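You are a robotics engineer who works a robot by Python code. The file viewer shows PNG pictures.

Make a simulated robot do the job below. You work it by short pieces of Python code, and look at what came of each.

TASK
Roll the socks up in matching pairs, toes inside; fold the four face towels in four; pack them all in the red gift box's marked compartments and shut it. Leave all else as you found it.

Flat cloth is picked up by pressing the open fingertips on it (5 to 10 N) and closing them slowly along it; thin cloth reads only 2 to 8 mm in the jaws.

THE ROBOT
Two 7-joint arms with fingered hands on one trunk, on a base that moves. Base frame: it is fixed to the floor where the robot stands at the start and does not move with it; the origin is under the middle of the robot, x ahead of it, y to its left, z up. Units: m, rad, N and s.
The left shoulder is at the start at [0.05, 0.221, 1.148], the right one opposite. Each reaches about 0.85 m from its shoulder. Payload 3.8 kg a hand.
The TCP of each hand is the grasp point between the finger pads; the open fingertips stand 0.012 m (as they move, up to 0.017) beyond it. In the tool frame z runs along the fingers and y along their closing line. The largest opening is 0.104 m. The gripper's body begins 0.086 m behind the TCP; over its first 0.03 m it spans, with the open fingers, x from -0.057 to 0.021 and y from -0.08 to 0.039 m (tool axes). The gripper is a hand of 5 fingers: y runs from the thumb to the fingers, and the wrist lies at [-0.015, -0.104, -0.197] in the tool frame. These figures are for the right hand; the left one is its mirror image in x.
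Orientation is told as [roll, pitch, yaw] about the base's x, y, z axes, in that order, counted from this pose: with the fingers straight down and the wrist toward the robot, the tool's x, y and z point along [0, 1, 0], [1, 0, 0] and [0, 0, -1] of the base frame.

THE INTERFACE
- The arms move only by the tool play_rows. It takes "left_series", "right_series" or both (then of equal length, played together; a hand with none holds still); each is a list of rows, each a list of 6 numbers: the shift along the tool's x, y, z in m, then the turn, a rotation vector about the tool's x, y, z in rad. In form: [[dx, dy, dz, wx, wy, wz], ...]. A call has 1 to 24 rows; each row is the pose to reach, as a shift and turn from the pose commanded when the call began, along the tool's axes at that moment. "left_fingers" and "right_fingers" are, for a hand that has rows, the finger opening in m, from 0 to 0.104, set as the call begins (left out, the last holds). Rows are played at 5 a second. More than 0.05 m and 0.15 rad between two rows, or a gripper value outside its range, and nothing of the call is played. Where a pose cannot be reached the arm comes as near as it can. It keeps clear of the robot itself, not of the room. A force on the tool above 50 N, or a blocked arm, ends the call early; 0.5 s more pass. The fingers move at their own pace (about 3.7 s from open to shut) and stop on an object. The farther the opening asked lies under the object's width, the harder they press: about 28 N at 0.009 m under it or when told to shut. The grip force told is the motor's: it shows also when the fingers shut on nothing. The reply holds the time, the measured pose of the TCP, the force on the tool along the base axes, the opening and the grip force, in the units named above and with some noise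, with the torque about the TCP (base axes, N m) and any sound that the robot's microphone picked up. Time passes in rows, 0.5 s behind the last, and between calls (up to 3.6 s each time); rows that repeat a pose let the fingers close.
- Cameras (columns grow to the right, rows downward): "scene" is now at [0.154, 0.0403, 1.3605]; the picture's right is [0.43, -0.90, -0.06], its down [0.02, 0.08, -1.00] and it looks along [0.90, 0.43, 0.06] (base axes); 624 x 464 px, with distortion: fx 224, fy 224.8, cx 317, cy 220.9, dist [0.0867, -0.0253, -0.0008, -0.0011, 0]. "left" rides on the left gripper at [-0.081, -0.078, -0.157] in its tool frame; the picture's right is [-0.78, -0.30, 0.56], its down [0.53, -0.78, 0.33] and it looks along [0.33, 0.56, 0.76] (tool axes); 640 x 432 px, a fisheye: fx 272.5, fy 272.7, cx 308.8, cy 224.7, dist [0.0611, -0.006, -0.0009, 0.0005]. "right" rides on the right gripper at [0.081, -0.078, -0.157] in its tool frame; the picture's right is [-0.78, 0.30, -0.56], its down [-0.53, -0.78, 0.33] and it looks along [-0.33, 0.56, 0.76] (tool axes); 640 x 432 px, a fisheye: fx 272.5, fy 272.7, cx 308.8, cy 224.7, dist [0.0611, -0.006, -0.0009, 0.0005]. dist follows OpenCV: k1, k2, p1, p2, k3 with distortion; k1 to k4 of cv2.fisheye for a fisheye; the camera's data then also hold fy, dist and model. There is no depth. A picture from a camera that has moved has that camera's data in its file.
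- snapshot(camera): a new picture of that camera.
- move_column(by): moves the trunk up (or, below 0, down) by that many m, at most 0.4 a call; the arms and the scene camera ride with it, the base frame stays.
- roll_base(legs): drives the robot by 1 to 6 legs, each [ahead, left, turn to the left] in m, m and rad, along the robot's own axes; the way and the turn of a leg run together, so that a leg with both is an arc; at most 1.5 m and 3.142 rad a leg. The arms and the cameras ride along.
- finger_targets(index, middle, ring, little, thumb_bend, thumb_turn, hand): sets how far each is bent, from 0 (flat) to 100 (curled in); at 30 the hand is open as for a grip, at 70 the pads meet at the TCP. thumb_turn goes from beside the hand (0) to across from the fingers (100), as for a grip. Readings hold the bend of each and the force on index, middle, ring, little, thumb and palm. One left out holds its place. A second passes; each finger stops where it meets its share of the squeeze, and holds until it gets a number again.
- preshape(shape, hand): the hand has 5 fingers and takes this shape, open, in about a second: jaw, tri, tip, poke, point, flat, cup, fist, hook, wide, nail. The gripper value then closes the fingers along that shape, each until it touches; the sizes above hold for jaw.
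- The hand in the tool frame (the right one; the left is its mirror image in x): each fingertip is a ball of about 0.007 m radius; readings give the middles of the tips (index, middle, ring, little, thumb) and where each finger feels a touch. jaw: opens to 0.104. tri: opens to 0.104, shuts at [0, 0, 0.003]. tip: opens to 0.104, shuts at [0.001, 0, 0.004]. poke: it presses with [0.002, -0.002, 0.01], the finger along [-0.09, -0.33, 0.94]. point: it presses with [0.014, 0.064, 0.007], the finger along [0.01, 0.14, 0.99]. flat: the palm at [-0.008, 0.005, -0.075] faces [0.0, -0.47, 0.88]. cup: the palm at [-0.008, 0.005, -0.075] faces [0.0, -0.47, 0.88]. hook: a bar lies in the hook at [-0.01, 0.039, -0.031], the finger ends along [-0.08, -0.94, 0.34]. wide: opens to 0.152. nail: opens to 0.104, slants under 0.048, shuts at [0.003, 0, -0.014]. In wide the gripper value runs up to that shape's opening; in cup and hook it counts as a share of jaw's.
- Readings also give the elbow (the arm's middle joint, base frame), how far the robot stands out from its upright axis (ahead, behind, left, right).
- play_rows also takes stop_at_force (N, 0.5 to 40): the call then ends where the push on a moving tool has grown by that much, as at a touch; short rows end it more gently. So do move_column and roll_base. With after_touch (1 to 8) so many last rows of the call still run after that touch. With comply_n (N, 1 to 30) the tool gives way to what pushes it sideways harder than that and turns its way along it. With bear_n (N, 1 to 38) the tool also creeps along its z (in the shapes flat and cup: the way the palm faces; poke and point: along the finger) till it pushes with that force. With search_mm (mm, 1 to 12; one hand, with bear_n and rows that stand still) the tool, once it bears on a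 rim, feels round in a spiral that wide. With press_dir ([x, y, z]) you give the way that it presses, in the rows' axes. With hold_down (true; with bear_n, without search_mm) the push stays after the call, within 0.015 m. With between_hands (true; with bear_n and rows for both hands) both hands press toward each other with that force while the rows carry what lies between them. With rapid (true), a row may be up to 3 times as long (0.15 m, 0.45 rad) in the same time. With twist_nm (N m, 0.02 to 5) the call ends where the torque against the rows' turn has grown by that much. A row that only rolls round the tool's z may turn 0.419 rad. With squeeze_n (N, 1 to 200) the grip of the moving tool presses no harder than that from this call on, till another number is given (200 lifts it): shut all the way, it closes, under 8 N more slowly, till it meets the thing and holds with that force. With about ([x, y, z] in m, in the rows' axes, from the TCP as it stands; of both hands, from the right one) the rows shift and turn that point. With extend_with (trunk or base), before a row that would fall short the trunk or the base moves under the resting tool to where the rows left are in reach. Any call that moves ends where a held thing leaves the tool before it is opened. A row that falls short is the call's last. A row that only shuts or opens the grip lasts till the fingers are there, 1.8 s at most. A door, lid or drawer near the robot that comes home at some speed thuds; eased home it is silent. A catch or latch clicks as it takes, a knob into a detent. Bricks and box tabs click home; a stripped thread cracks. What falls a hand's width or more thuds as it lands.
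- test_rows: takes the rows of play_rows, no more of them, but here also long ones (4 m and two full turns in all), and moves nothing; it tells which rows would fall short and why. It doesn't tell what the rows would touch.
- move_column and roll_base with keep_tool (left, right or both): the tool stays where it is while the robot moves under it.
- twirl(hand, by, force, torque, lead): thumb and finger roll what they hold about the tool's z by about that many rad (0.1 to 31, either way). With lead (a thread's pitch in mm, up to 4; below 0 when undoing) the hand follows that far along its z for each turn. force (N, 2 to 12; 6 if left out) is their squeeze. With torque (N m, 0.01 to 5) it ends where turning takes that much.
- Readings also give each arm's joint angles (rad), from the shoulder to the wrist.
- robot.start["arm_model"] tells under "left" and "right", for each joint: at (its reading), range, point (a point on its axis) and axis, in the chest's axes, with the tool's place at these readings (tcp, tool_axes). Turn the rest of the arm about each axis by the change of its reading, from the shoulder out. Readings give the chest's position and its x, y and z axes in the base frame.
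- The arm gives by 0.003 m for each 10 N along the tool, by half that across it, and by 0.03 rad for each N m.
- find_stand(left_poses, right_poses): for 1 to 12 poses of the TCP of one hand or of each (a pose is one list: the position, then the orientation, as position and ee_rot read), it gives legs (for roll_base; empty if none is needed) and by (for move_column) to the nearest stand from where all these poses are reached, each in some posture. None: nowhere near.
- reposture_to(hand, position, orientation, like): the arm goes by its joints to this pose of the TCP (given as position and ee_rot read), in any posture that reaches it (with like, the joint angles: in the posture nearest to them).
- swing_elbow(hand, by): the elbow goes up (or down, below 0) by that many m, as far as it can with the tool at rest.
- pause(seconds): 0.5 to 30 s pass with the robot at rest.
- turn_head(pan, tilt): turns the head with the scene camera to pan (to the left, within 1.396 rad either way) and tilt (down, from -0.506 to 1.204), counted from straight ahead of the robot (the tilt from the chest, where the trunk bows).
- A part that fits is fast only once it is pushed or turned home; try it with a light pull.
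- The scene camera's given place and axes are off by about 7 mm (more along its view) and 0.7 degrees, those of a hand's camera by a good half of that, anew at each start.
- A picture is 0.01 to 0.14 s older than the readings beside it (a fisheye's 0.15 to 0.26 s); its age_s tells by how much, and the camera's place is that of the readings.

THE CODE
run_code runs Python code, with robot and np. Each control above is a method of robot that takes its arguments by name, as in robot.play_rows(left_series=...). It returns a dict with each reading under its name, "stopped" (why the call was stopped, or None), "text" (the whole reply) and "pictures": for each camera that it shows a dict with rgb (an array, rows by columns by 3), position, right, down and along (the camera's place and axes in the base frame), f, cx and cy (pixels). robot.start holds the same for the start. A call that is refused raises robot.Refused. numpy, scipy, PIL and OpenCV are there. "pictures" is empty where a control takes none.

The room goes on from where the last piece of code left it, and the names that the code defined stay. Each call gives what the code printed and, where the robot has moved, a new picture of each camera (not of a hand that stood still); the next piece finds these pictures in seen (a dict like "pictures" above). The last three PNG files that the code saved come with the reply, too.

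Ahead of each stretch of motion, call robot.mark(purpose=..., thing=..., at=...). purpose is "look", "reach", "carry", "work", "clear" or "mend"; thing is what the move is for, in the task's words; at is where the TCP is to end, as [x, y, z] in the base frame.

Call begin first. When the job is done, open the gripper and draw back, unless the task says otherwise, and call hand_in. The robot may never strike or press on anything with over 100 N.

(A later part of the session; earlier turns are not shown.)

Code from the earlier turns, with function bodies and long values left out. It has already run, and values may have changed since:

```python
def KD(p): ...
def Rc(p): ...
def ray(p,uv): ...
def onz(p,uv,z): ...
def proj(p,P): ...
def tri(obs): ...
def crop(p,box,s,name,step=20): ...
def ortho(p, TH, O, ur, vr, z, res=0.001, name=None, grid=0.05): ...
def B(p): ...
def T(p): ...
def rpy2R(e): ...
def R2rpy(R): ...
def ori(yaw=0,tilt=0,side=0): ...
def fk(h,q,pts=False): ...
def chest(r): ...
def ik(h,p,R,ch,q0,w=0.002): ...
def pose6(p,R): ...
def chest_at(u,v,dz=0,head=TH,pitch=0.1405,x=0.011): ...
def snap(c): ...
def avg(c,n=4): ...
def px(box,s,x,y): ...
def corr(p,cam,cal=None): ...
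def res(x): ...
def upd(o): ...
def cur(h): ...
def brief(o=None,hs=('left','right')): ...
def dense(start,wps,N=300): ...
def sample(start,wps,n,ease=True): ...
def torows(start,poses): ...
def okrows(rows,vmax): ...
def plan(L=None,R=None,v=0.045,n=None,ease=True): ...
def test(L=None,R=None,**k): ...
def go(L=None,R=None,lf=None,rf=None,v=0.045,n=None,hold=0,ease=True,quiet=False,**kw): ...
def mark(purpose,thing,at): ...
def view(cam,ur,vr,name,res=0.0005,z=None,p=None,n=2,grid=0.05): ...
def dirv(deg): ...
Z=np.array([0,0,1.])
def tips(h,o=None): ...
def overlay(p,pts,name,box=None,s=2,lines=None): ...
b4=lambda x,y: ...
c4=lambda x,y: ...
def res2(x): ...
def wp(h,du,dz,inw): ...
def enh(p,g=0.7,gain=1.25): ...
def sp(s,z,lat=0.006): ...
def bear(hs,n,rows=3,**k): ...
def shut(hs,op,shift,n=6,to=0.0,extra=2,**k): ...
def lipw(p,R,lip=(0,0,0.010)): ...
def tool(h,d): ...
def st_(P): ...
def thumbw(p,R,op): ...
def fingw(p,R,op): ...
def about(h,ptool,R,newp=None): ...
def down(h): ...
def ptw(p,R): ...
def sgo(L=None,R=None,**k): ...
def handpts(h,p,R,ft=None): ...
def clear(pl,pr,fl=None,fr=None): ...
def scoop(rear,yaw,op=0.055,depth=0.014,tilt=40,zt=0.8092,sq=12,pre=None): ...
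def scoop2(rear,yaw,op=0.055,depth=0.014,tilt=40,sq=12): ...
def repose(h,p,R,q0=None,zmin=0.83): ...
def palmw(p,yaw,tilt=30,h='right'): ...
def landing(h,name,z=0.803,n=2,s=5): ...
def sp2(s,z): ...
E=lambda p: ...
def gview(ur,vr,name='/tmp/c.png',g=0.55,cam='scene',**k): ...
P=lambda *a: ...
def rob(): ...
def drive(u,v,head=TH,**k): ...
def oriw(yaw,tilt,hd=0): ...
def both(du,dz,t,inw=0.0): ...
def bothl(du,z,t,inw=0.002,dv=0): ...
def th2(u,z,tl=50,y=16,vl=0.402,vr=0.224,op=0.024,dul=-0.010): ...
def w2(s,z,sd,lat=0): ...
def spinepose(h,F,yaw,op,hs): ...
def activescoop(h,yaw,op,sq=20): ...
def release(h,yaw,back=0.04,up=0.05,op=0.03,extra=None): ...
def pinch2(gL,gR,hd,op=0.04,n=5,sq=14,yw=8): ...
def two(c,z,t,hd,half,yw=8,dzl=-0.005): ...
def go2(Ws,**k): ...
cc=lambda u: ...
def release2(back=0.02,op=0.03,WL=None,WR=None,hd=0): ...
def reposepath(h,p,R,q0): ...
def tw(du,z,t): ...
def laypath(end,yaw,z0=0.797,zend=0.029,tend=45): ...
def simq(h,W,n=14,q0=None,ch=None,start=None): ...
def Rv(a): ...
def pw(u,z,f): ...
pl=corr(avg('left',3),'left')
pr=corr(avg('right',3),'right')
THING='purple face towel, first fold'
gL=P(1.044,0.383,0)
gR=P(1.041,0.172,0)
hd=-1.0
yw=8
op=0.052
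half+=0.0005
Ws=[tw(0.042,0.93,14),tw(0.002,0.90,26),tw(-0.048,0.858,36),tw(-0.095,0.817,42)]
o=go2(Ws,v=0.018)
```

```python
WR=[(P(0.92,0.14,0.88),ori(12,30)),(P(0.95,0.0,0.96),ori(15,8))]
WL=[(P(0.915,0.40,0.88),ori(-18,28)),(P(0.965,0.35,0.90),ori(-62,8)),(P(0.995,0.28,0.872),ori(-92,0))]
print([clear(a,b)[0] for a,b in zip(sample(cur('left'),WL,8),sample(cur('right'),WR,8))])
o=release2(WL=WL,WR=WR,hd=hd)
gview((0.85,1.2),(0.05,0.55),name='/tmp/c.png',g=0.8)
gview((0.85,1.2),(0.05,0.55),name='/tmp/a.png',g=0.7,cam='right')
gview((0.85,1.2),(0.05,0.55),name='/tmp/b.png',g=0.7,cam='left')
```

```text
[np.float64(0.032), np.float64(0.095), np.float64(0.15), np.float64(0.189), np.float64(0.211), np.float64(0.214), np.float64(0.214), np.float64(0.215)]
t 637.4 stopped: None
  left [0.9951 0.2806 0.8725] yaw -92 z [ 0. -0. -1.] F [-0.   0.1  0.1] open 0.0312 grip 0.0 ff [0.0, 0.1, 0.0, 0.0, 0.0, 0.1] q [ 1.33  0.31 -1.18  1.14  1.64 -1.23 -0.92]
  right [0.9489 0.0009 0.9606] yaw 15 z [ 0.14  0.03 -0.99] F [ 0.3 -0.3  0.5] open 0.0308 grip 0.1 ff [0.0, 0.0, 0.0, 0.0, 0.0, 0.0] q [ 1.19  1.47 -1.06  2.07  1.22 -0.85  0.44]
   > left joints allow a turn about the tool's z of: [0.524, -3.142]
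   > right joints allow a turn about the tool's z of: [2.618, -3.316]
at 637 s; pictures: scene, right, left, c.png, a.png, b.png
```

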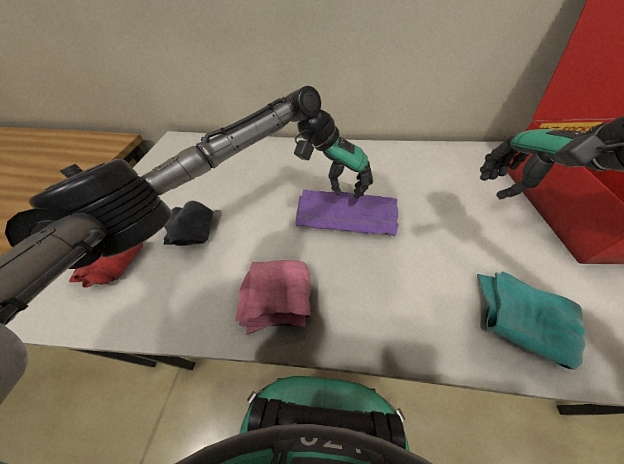

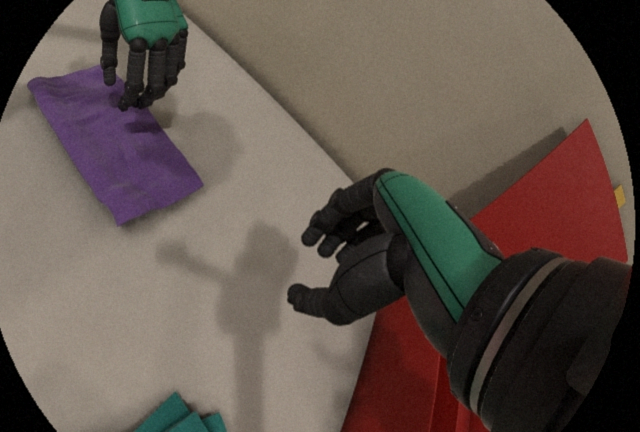

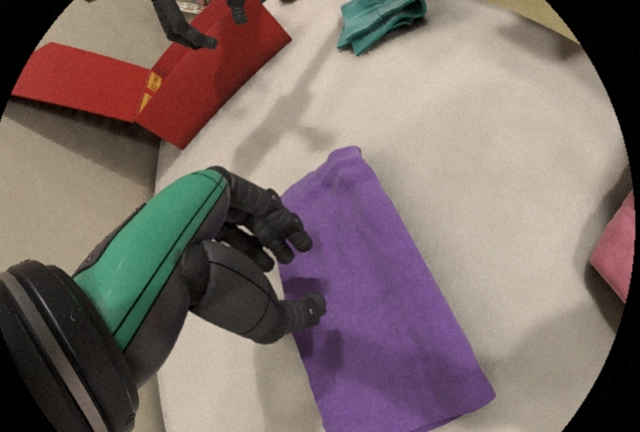

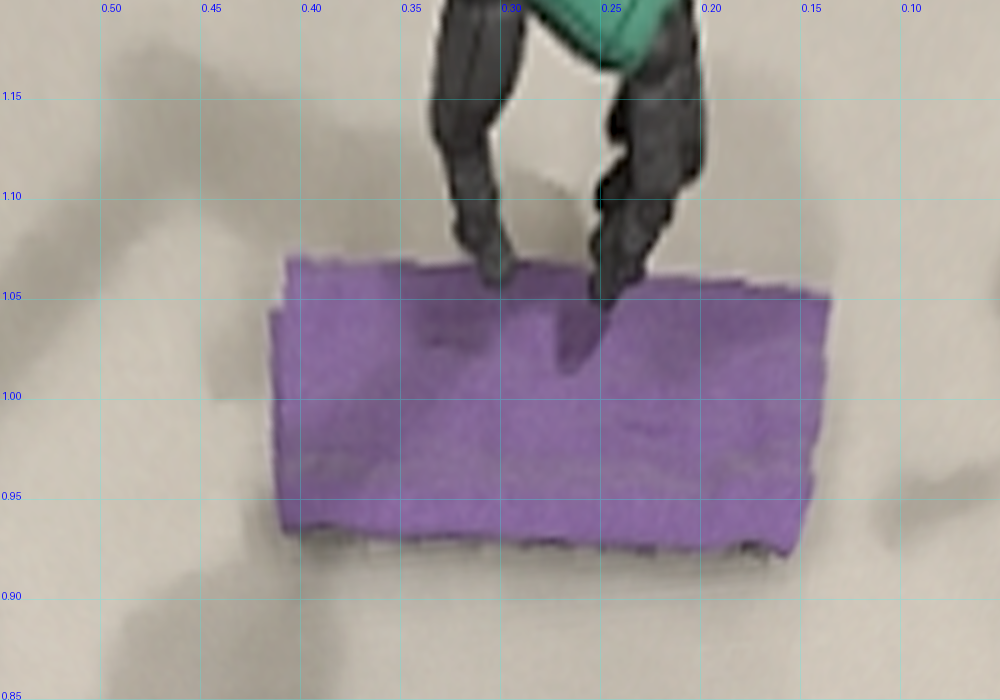

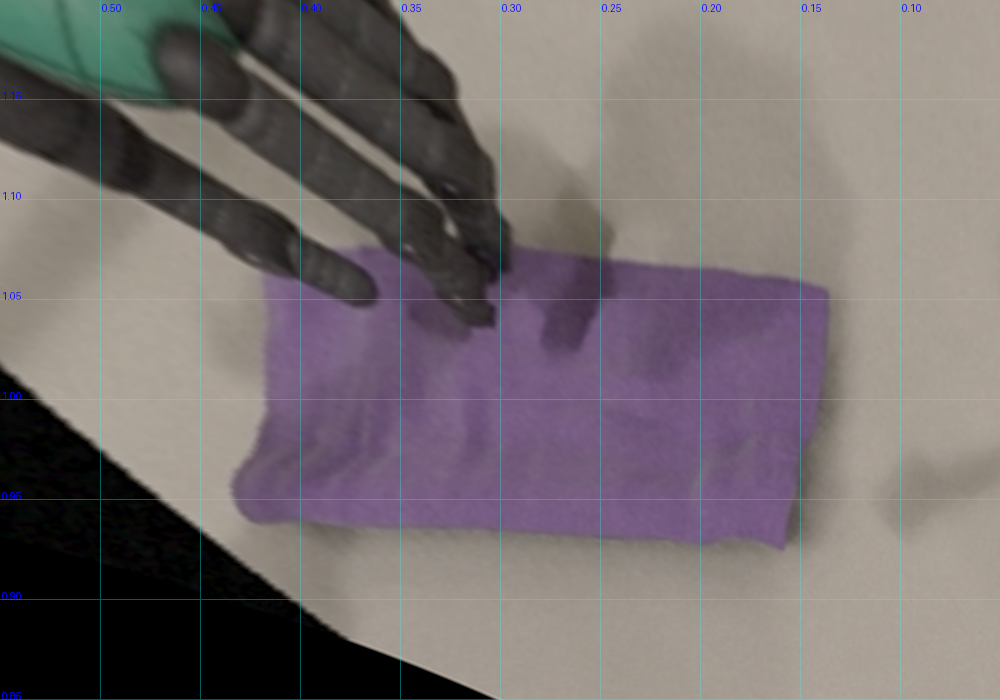

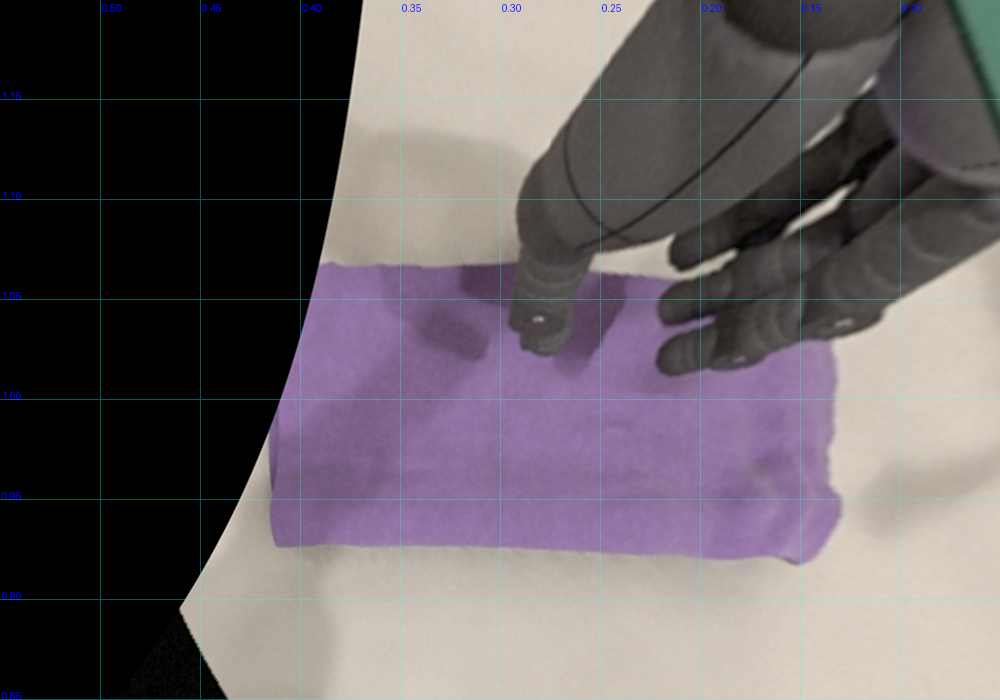

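```python
THING='purple face towel, second fold'
g=P(0.992,0.273,0);Rk=ori(-92.5,0)
mark('reach',THING,g+Z*0.815)
o=sgo(L=[(g+Z*0.845,Rk),(g+Z*0.8175,Rk)],lf=0.052,v=0.015,quiet=True)
mark('work',THING,g+Z*0.965)
o=bear(('left',),6,4);print(tips('left').round(4),o['left_opening'])
o=shut(('left',),0.052,0.0,n=6,extra=3,squeeze_n=24);brief(o,['left'])
crop(enh(avg('left',2)),(210,130,510,432),3,'/tmp/a.png')
o=sgo(L=[(g+Z*0.865,Rk),(g+P(0.005,0.005,0.965),Rk)],v=0.025)
crop(enh(avg('left',2)),(210,130,510,432),3,'/tmp/b.png')
crop(enh(avg('scene',4)),(290,100,430,240),7,'/tmp/c.png')
```

```text
[[0.9844 0.2397 0.8099]
 [1.0021 0.239  0.8094]
 [1.0192 0.239  0.8133]
 [1.0338 0.2364 0.8251]
 [0.9945 0.3076 0.8098]] 0.052
t 645.6 stopped: None
  left [0.9931 0.2723 0.8145] yaw -92 z [ 0.  0. -1.] F [0.5 0.2 5.8] open 0.0 grip 24.4 ff [0.0, 0.0, 0.0, 0.0, 0.0, 0.1] q [ 1.25  0.26 -1.2   1.05  1.6  -1.17 -1.01]
   > left joints allow a turn about the tool's z of: [0.524, -2.967]
t 647.9 stopped: None
  left [0.9968 0.279  0.962 ] yaw -92 z [ 0.  0. -1.] F [-0.2 -0.1 -0.5] open 0.0 grip 23.8 ff [0.1, 0.0, 0.0, 0.0, 0.1, 0.0] q [ 1.46  0.3  -1.11  1.16  1.66 -1.37 -0.83]
   > left joints allow a turn about the tool's z of: [0.698, -3.316]
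at 650 s; pictures: scene, left, a.png, b.png, c.png
```

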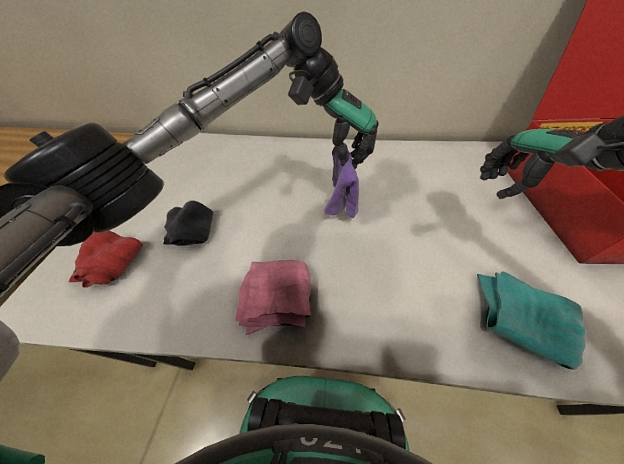

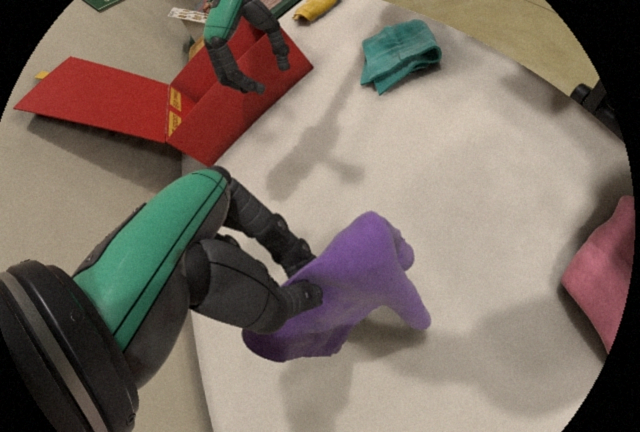

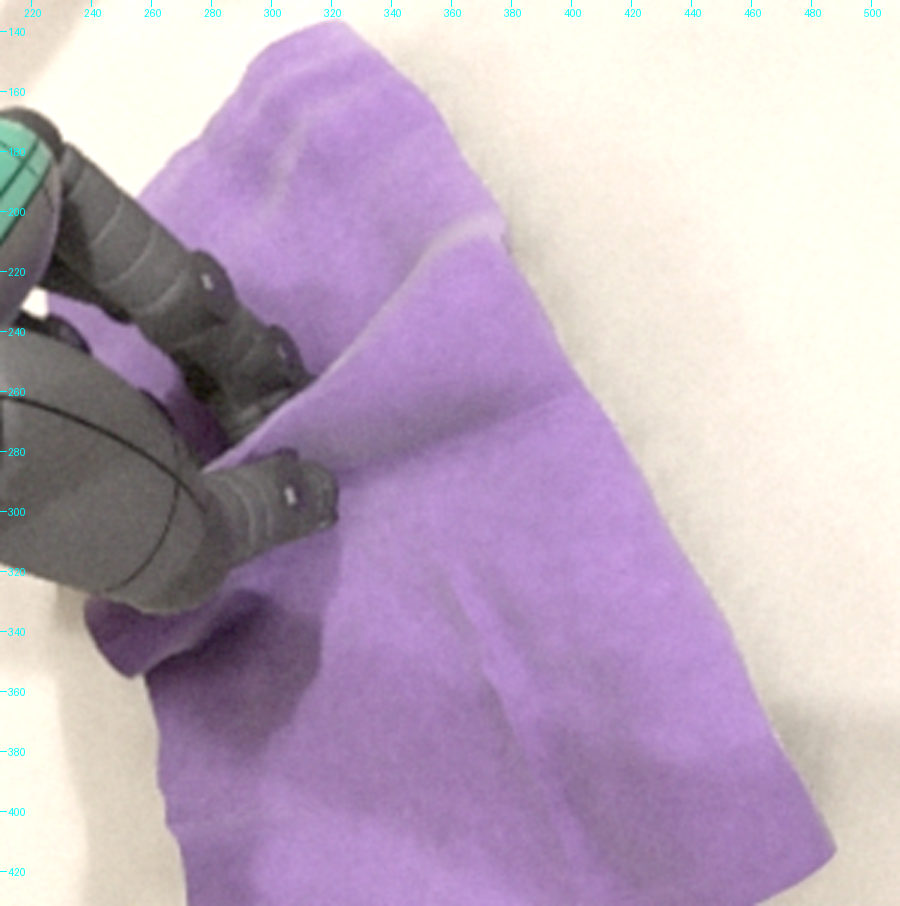

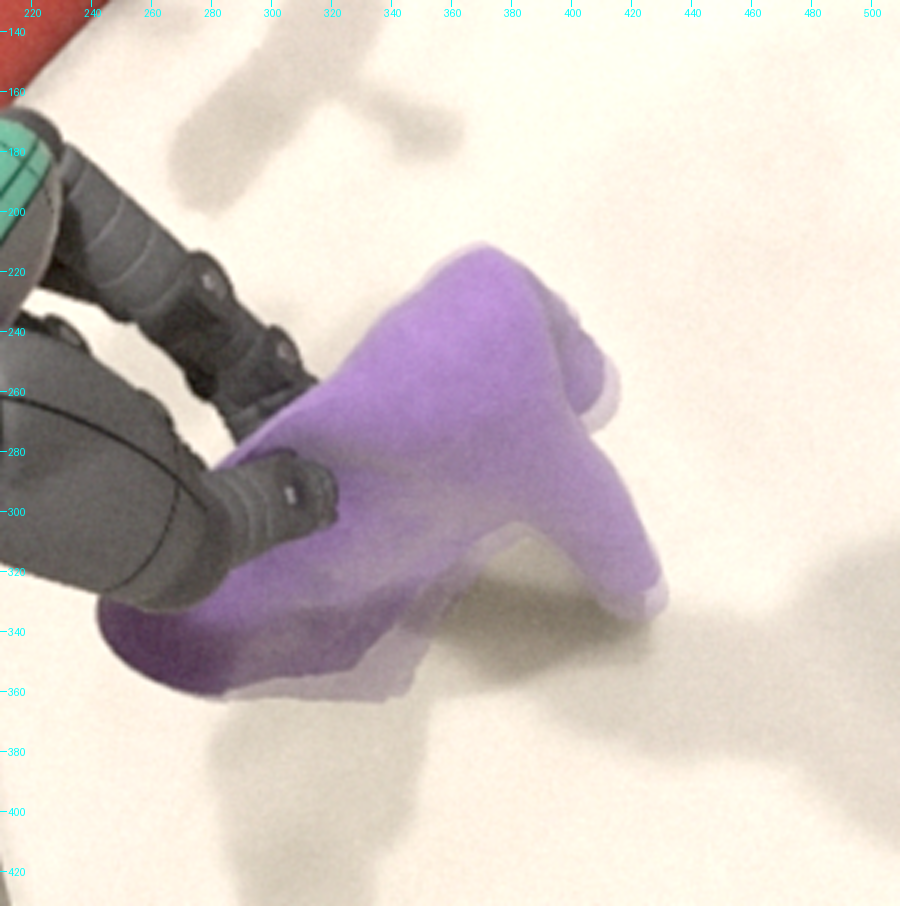

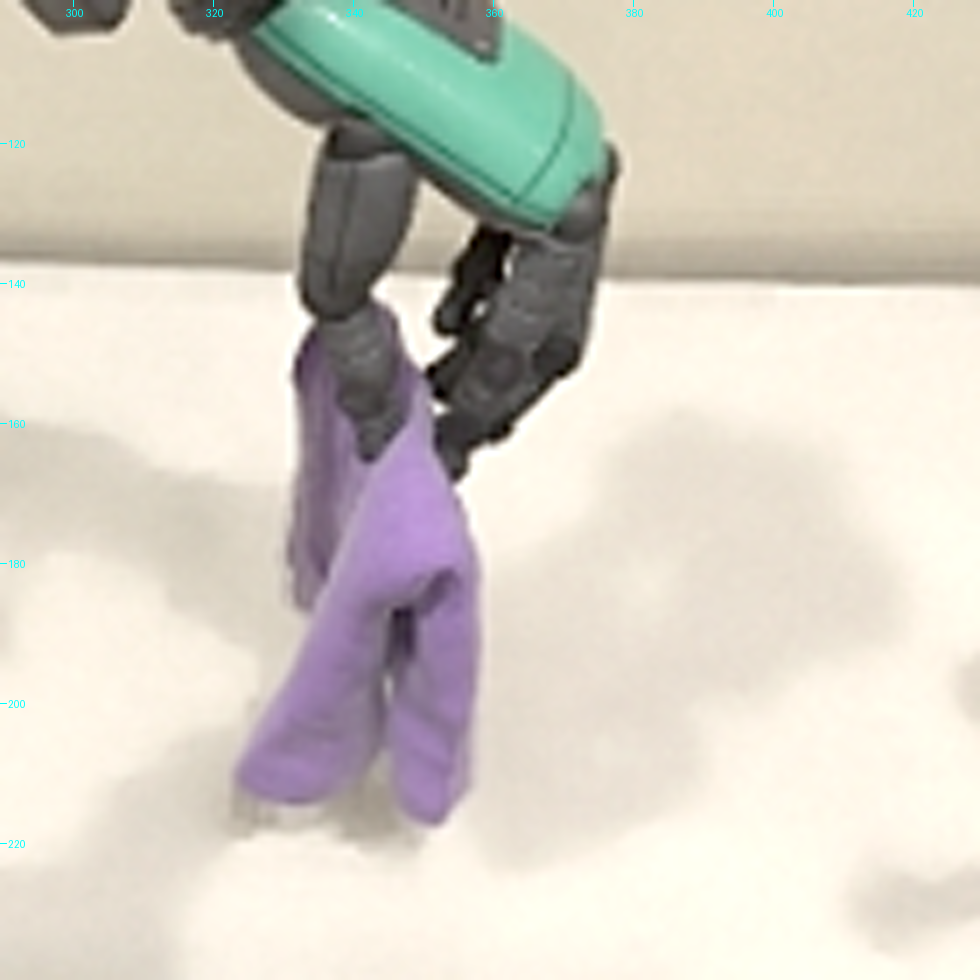

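```python
yaw=-14
W=[(P(1.08,0.33,0.975),ori(-55,3))]+laypath((0.955,0.45),yaw,z0=0.793,tend=42)
print(simq('left',W,20)[[5,10,15,19]].round(2))
mark('carry',THING,W[-1][0])
test(L=W,v=0.03)
o=sgo(L=W[:2],v=0.03,quiet=True)
o=sgo(L=W[2:],v=0.02)
crop(enh(avg('left',2)),(210,130,510,432),3,'/tmp/b.png')
crop(enh(avg('scene',4)),(220,140,360,260),7,'/tmp/c.png')
```

```text
[[ 1.49  0.4  -1.13  1.16  1.44 -1.14 -0.32  0.  ]
 [ 1.48  0.48 -1.19  1.22  1.09 -1.01  0.26  0.  ]
 [ 1.11  0.87 -1.16  1.89  0.33 -0.84  1.02  0.  ]
 [ 0.52  1.06 -1.07  2.1  -0.72 -0.73  1.71  0.  ]]
26 rows: every row is in reach
left fingertips at the last pose, as now bent (base frame): [[0.549, 0.897, 0.828], [0.545, 0.909, 0.828], [0.534, 0.927, 0.828], [0.521, 0.939, 0.839], [0.532, 0.897, 0.815]]
t 657.2 stopped: None
  left [0.9491 0.4515 0.8299] yaw -14 z [ 0.65 -0.16 -0.74] F [-0.3 -0.1  0.1] open 0.0 grip 24.1 ff [0.0, 0.0, 0.0, 0.0, 0.0, 0.0] q [ 0.57  1.07 -1.14  2.1  -0.74 -0.75  1.74]
   > left joints allow a turn about the tool's z of: [5.236, -2.793]
at 657 s; pictures: scene, left, b.png, c.png
```

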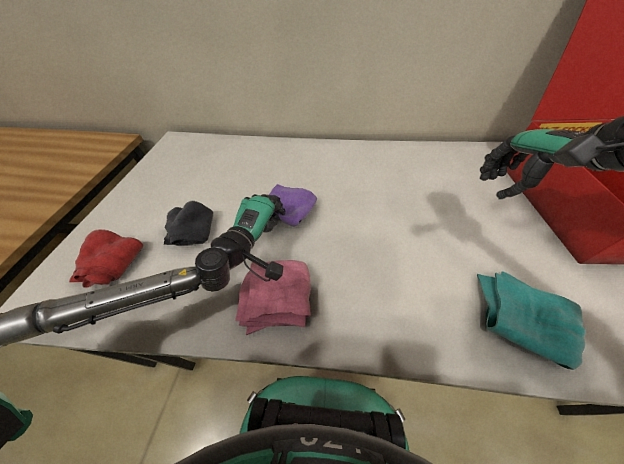

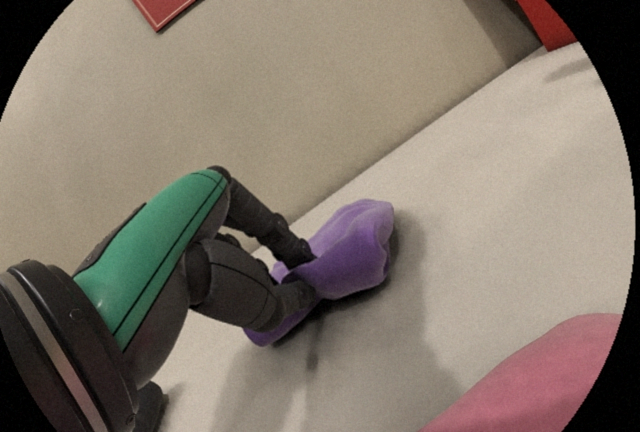

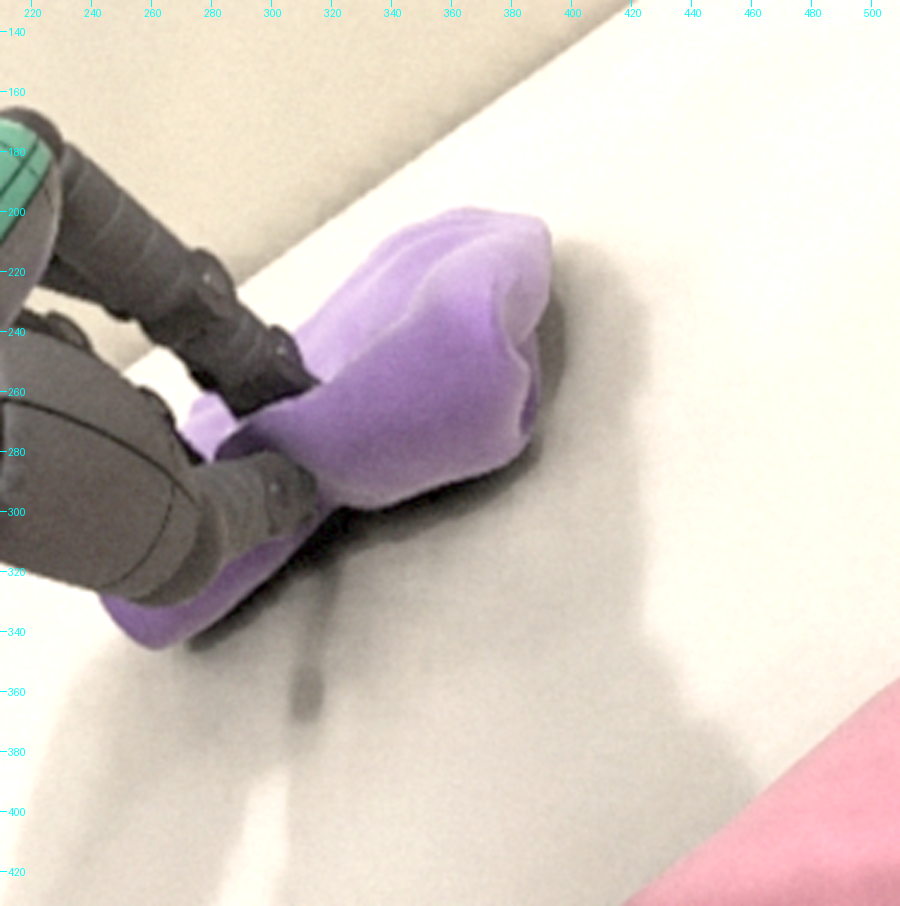

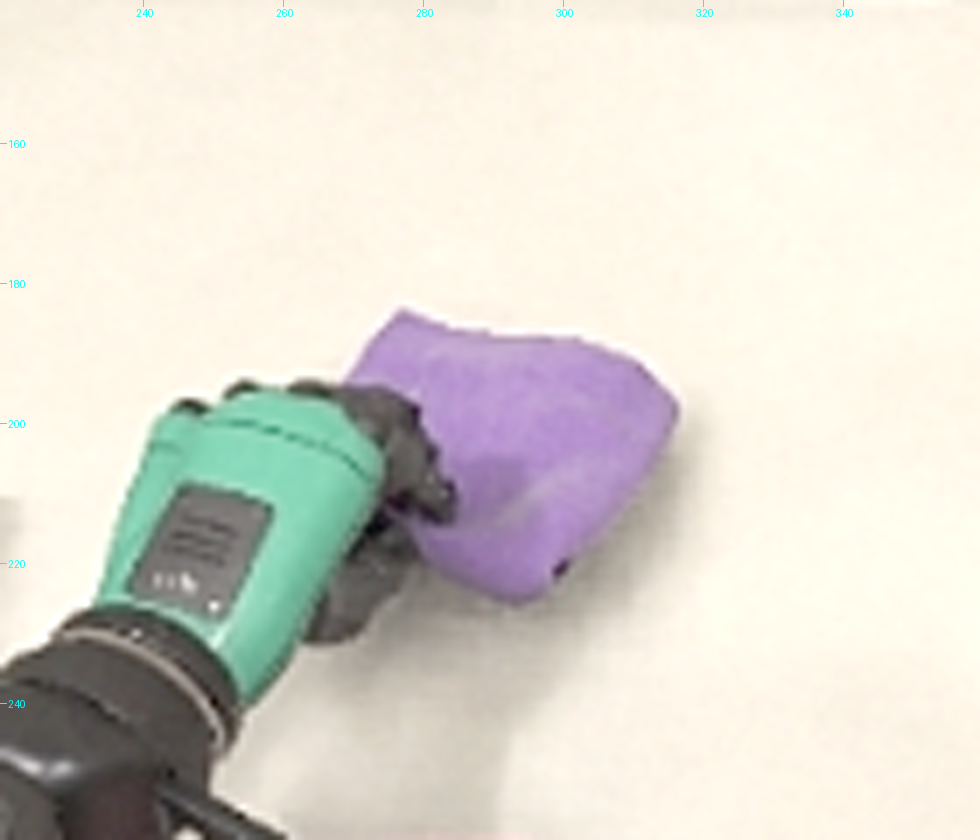

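```python
o=release('left',-14,extra=[(P(0.915,0.47,0.885),ori(-14,30)),(P(0.96,0.56,0.96),ori(-25,5))])
crop(enh(avg('left',4)),(280,100,520,340),4,'/tmp/b.png')
crop(enh(avg('scene',6)),(60,150,340,345),4,'/tmp/a.png')
gview((0.85,1.15),(0.28,0.62),name='/tmp/c.png',g=0.8,z=0.81,cam='left')
```

```text
t 660.9 stopped: None
  left [0.9604 0.5602 0.9598] yaw -25 z [ 0.08 -0.04 -1.  ] F [-0.2 -0.2  0. ] open 0.03 grip 0.0 ff [0.0, 0.0, 0.1, 0.0, 0.0, 0.0] q [ 1.18  1.3  -1.    2.    1.3  -0.97  0.26]
   > left joints allow a turn about the tool's z of: [3.142, -2.967]
at 661 s; pictures: scene, left, b.png, a.png, c.png
```

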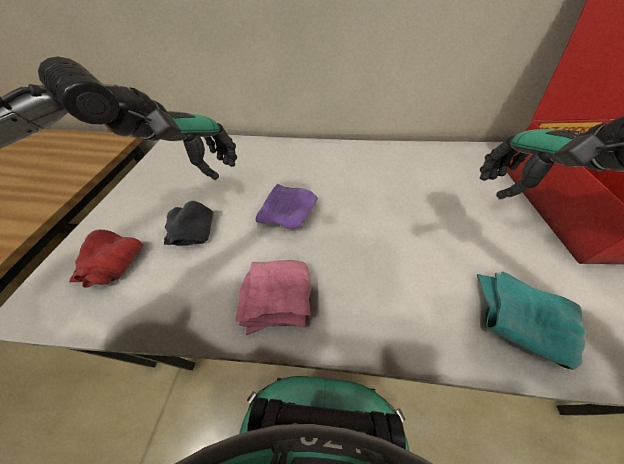

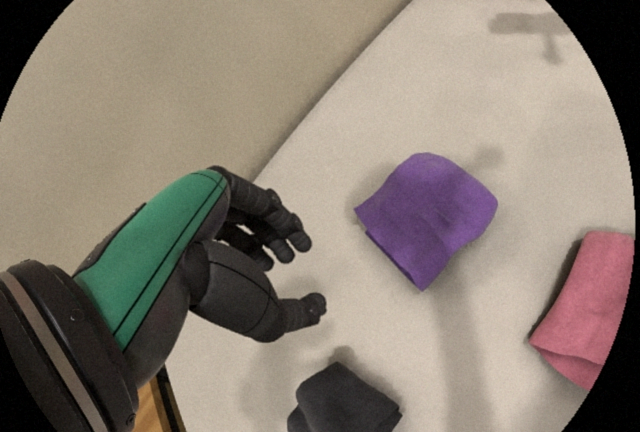

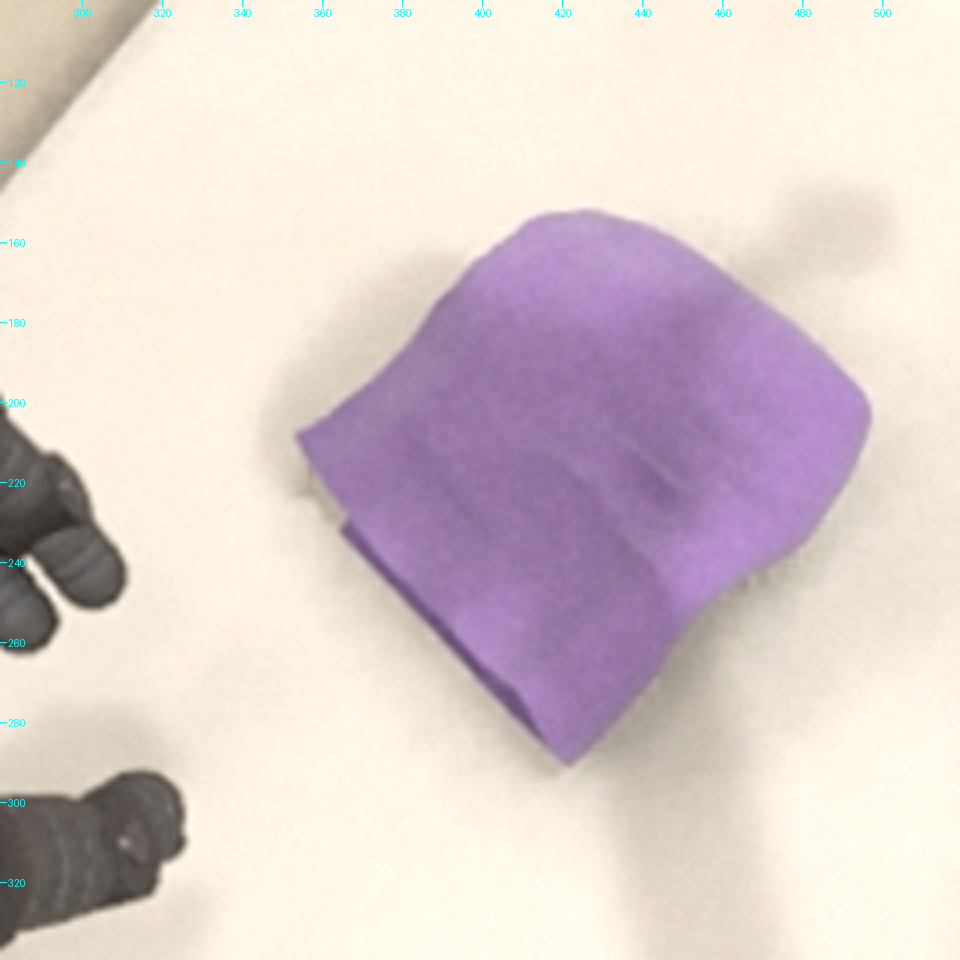

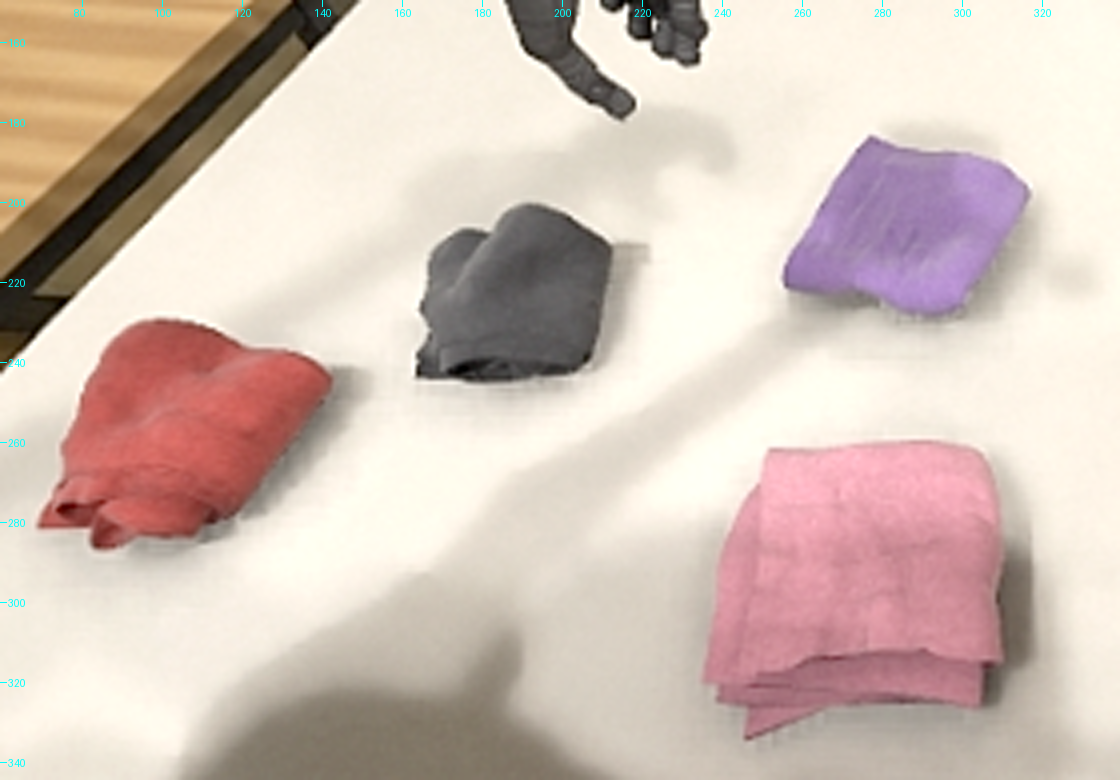

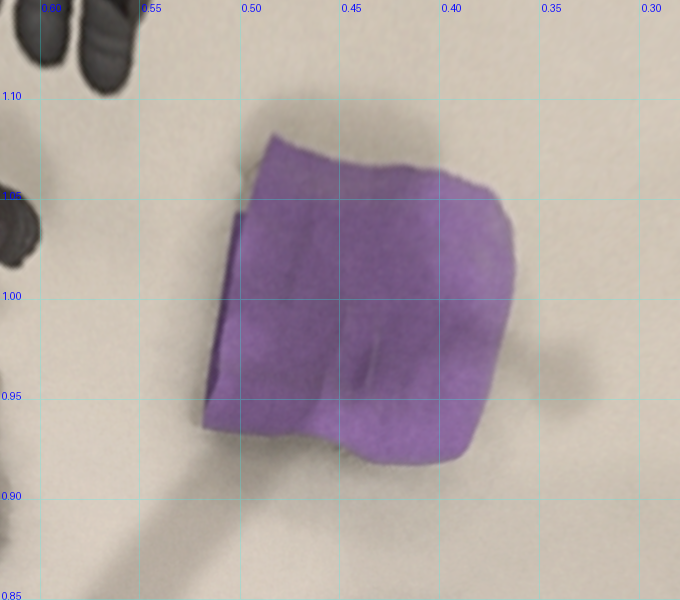

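```python
THING='grey sock roll'
mark('reach',THING,P(0.90,0.675,0.83))
o=drive(0.31,0.66);brief(o)
gview((0.68,1.05),(0.52,0.98),name='/tmp/c.png',g=0.6,z=0.815)
gview((0.68,1.05),(0.52,0.98),name='/tmp/a.png',g=0.6,z=0.815,cam='left')
gview((0.68,1.05),(0.52,0.98),name='/tmp/b.png',g=0.6,z=0.815,cam='right')
```

```text
robot [0.316 0.659 0.582]
t 663.9 stopped: None
  left [0.8386 0.913  0.9599] yaw -25 z [ 0.08 -0.03 -1.  ] F [-0.2 -0.1  0.1] open 0.03 grip 0.1 ff [0.0, 0.1, 0.0, 0.0, 0.0, 0.0] q [ 1.18  1.3  -0.99  2.    1.3  -0.97  0.26]
  right [0.8276 0.3541 0.9606] yaw 15 z [ 0.14  0.04 -0.99] F [ 0.3 -0.6  1. ] open 0.0308 grip 0.2 ff [0.1, 0.0, 0.0, 0.0, 0.1, 0.0] q [ 1.19  1.47 -1.06  2.07  1.22 -0.85  0.44]
at 664 s; pictures: scene, right, left, c.png, a.png, b.png
```

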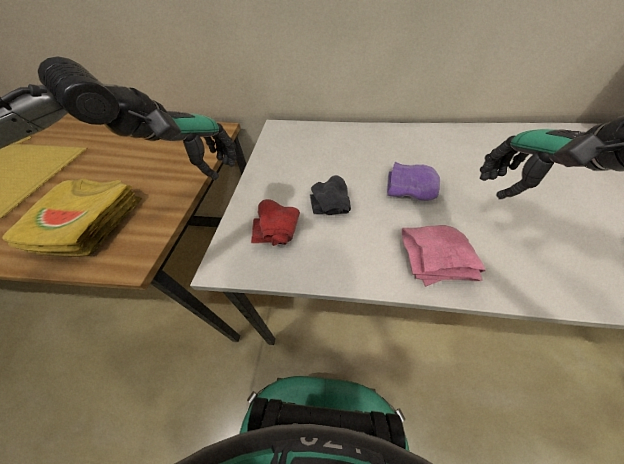

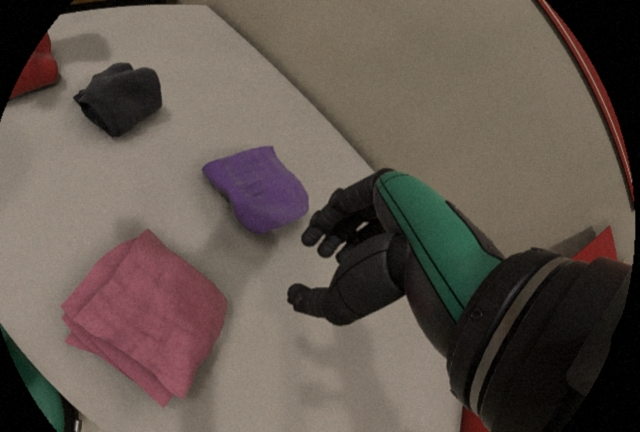

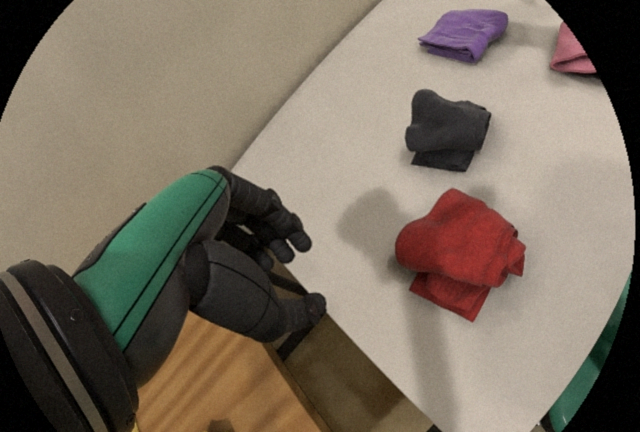

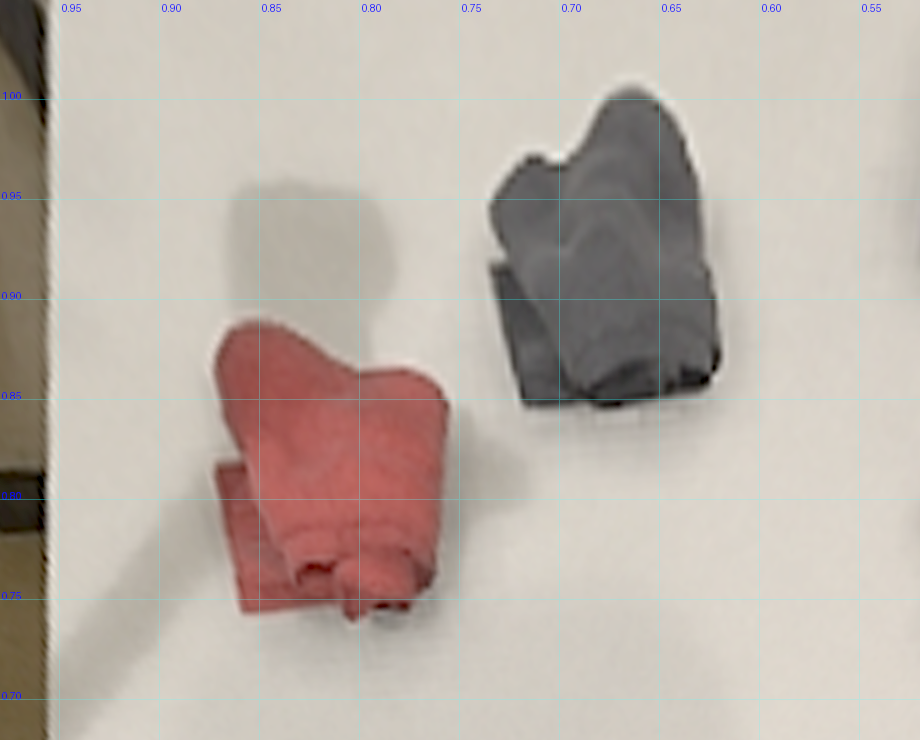

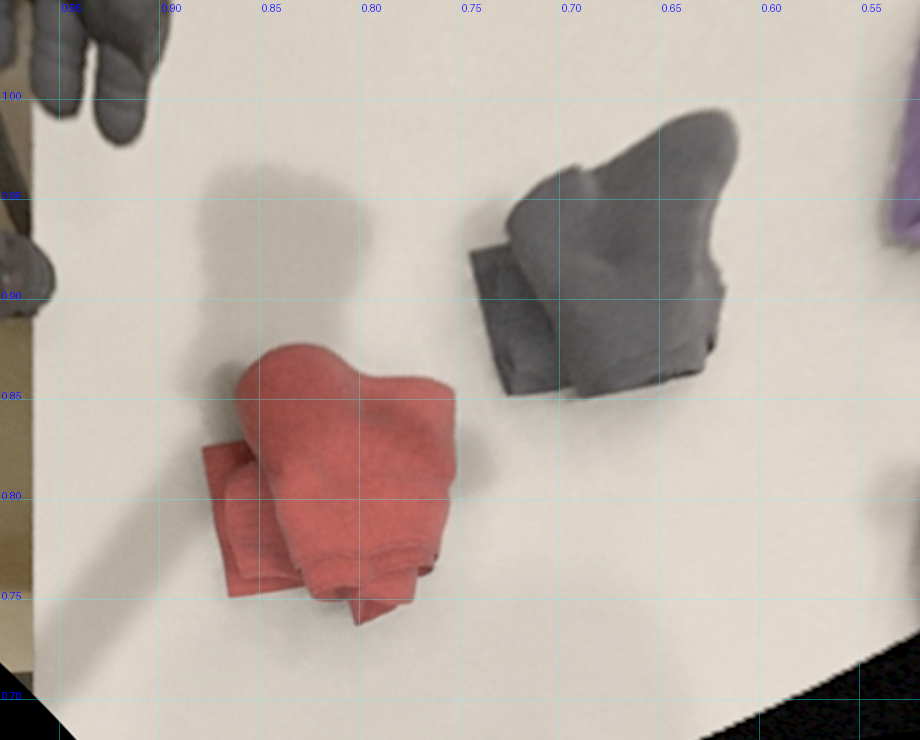

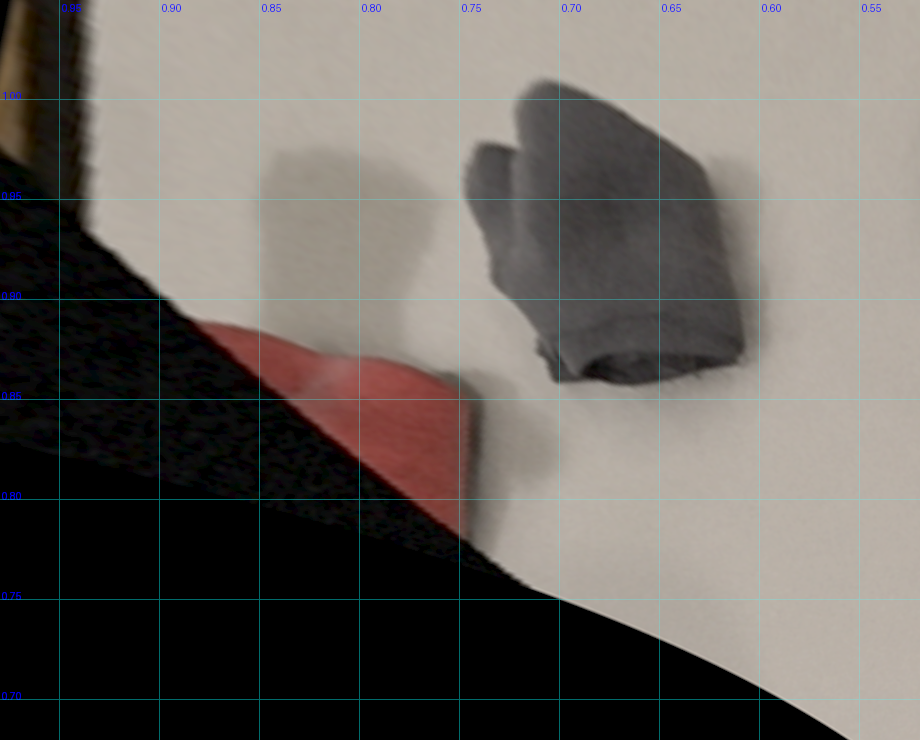

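```python
g=P(0.887,0.668,0);Rk=ori(97,0)
WR=[(P(0.87,0.55,0.95),ori(60,3)),(g+Z*0.90,Rk),(g+Z*0.84,Rk)]
WL=[(P(0.80,0.90,0.95),ori(-60,0)),(P(0.775,0.885,0.93),ori(-83,0))]
print([clear(a,b,[[-0.006,0.059,0.003],[0.011,0.059,0.004],[0.028,0.06,0],[0.043,0.057,-0.019],[0,-0.06,0.002]],[[0.006,0.059,0.003],[-0.011,0.059,0.004],[-0.028,0.06,0],[-0.043,0.057,-0.019],[0,-0.06,0.002]])[0] for a,b in zip(sample(cur('left'),WL,8),sample(cur('right'),WR,8))])
test(L=WL,R=WR+[(g+Z*0.817,Rk)])
```

```text
[np.float64(0.41), np.float64(0.39), np.float64(0.303), np.float64(0.23), np.float64(0.161), np.float64(0.109), np.float64(0.106), np.float64(0.111)]
14 rows: every row is in reach
left fingertips at the last pose, as now bent (base frame): [[0.166, 1.146, 0.926], [0.179, 1.157, 0.926], [0.193, 1.167, 0.93], [0.205, 1.175, 0.942], [0.142, 1.184, 0.927]]
right fingertips at the last pose, as now bent (base frame): [[0.351, 1.06, 0.813], [0.364, 1.071, 0.813], [0.376, 1.082, 0.817], [0.386, 1.093, 0.829], [0.385, 1.03, 0.814]]
at 664 s; pictures: scene
```

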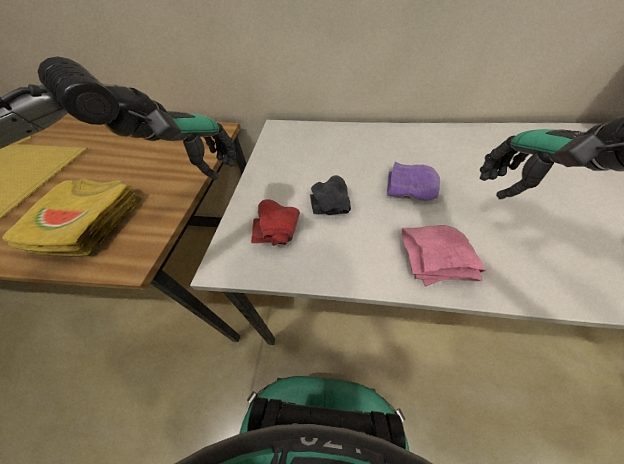

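```python
WR[-1]=(g+Z*0.86,Rk)
o=sgo(L=WL,R=WR,lf=0.104,rf=0.104,v=0.035)
p=corr(avg('right',3),'right');t=tips('right');t2=t.copy();t2[:,2]=0.803
overlay(enh(p,0.55,1.3),np.vstack([t,t2]),'/tmp/a.png',(190,160,420,400),4)
p=corr(avg('left',3),'left');overlay(enh(p,0.65,1.2),np.vstack([t,t2]),'/tmp/b.png',(260,60,500,330),4)
crop(enh(avg('scene',4),0.6,1.15),(230,130,390,260),6,'/tmp/c.png')
```

```text
t 667.4 stopped: None
  left [0.7744 0.8862 0.93  ] yaw -83 z [ 0.01 -0.   -1.  ] F [0.  0.  0.2] open 0.1036 grip 0.1 ff [0.0, 0.1, 0.1, 0.1, 0.1, 0.0] q [ 1.12  1.18 -0.94  1.82  1.89 -1.29 -0.93]
  right [0.8859 0.6694 0.8593] yaw 97 z [-0. -0. -1.] F [ 0.4 -0.4  1.3] open 0.103 grip 0.1 ff [0.0, 0.0, 0.0, 0.0, 0.1, 0.1] q [ 1.34  0.24 -1.17  0.97  1.68 -1.3  -1.12]
   > left joints allow a turn about the tool's z of: [2.443, -3.491]
   > right joints allow a turn about the tool's z of: [3.142, -0.349]
at 667 s; pictures: scene, right, left, a.png, b.png, c.png
```

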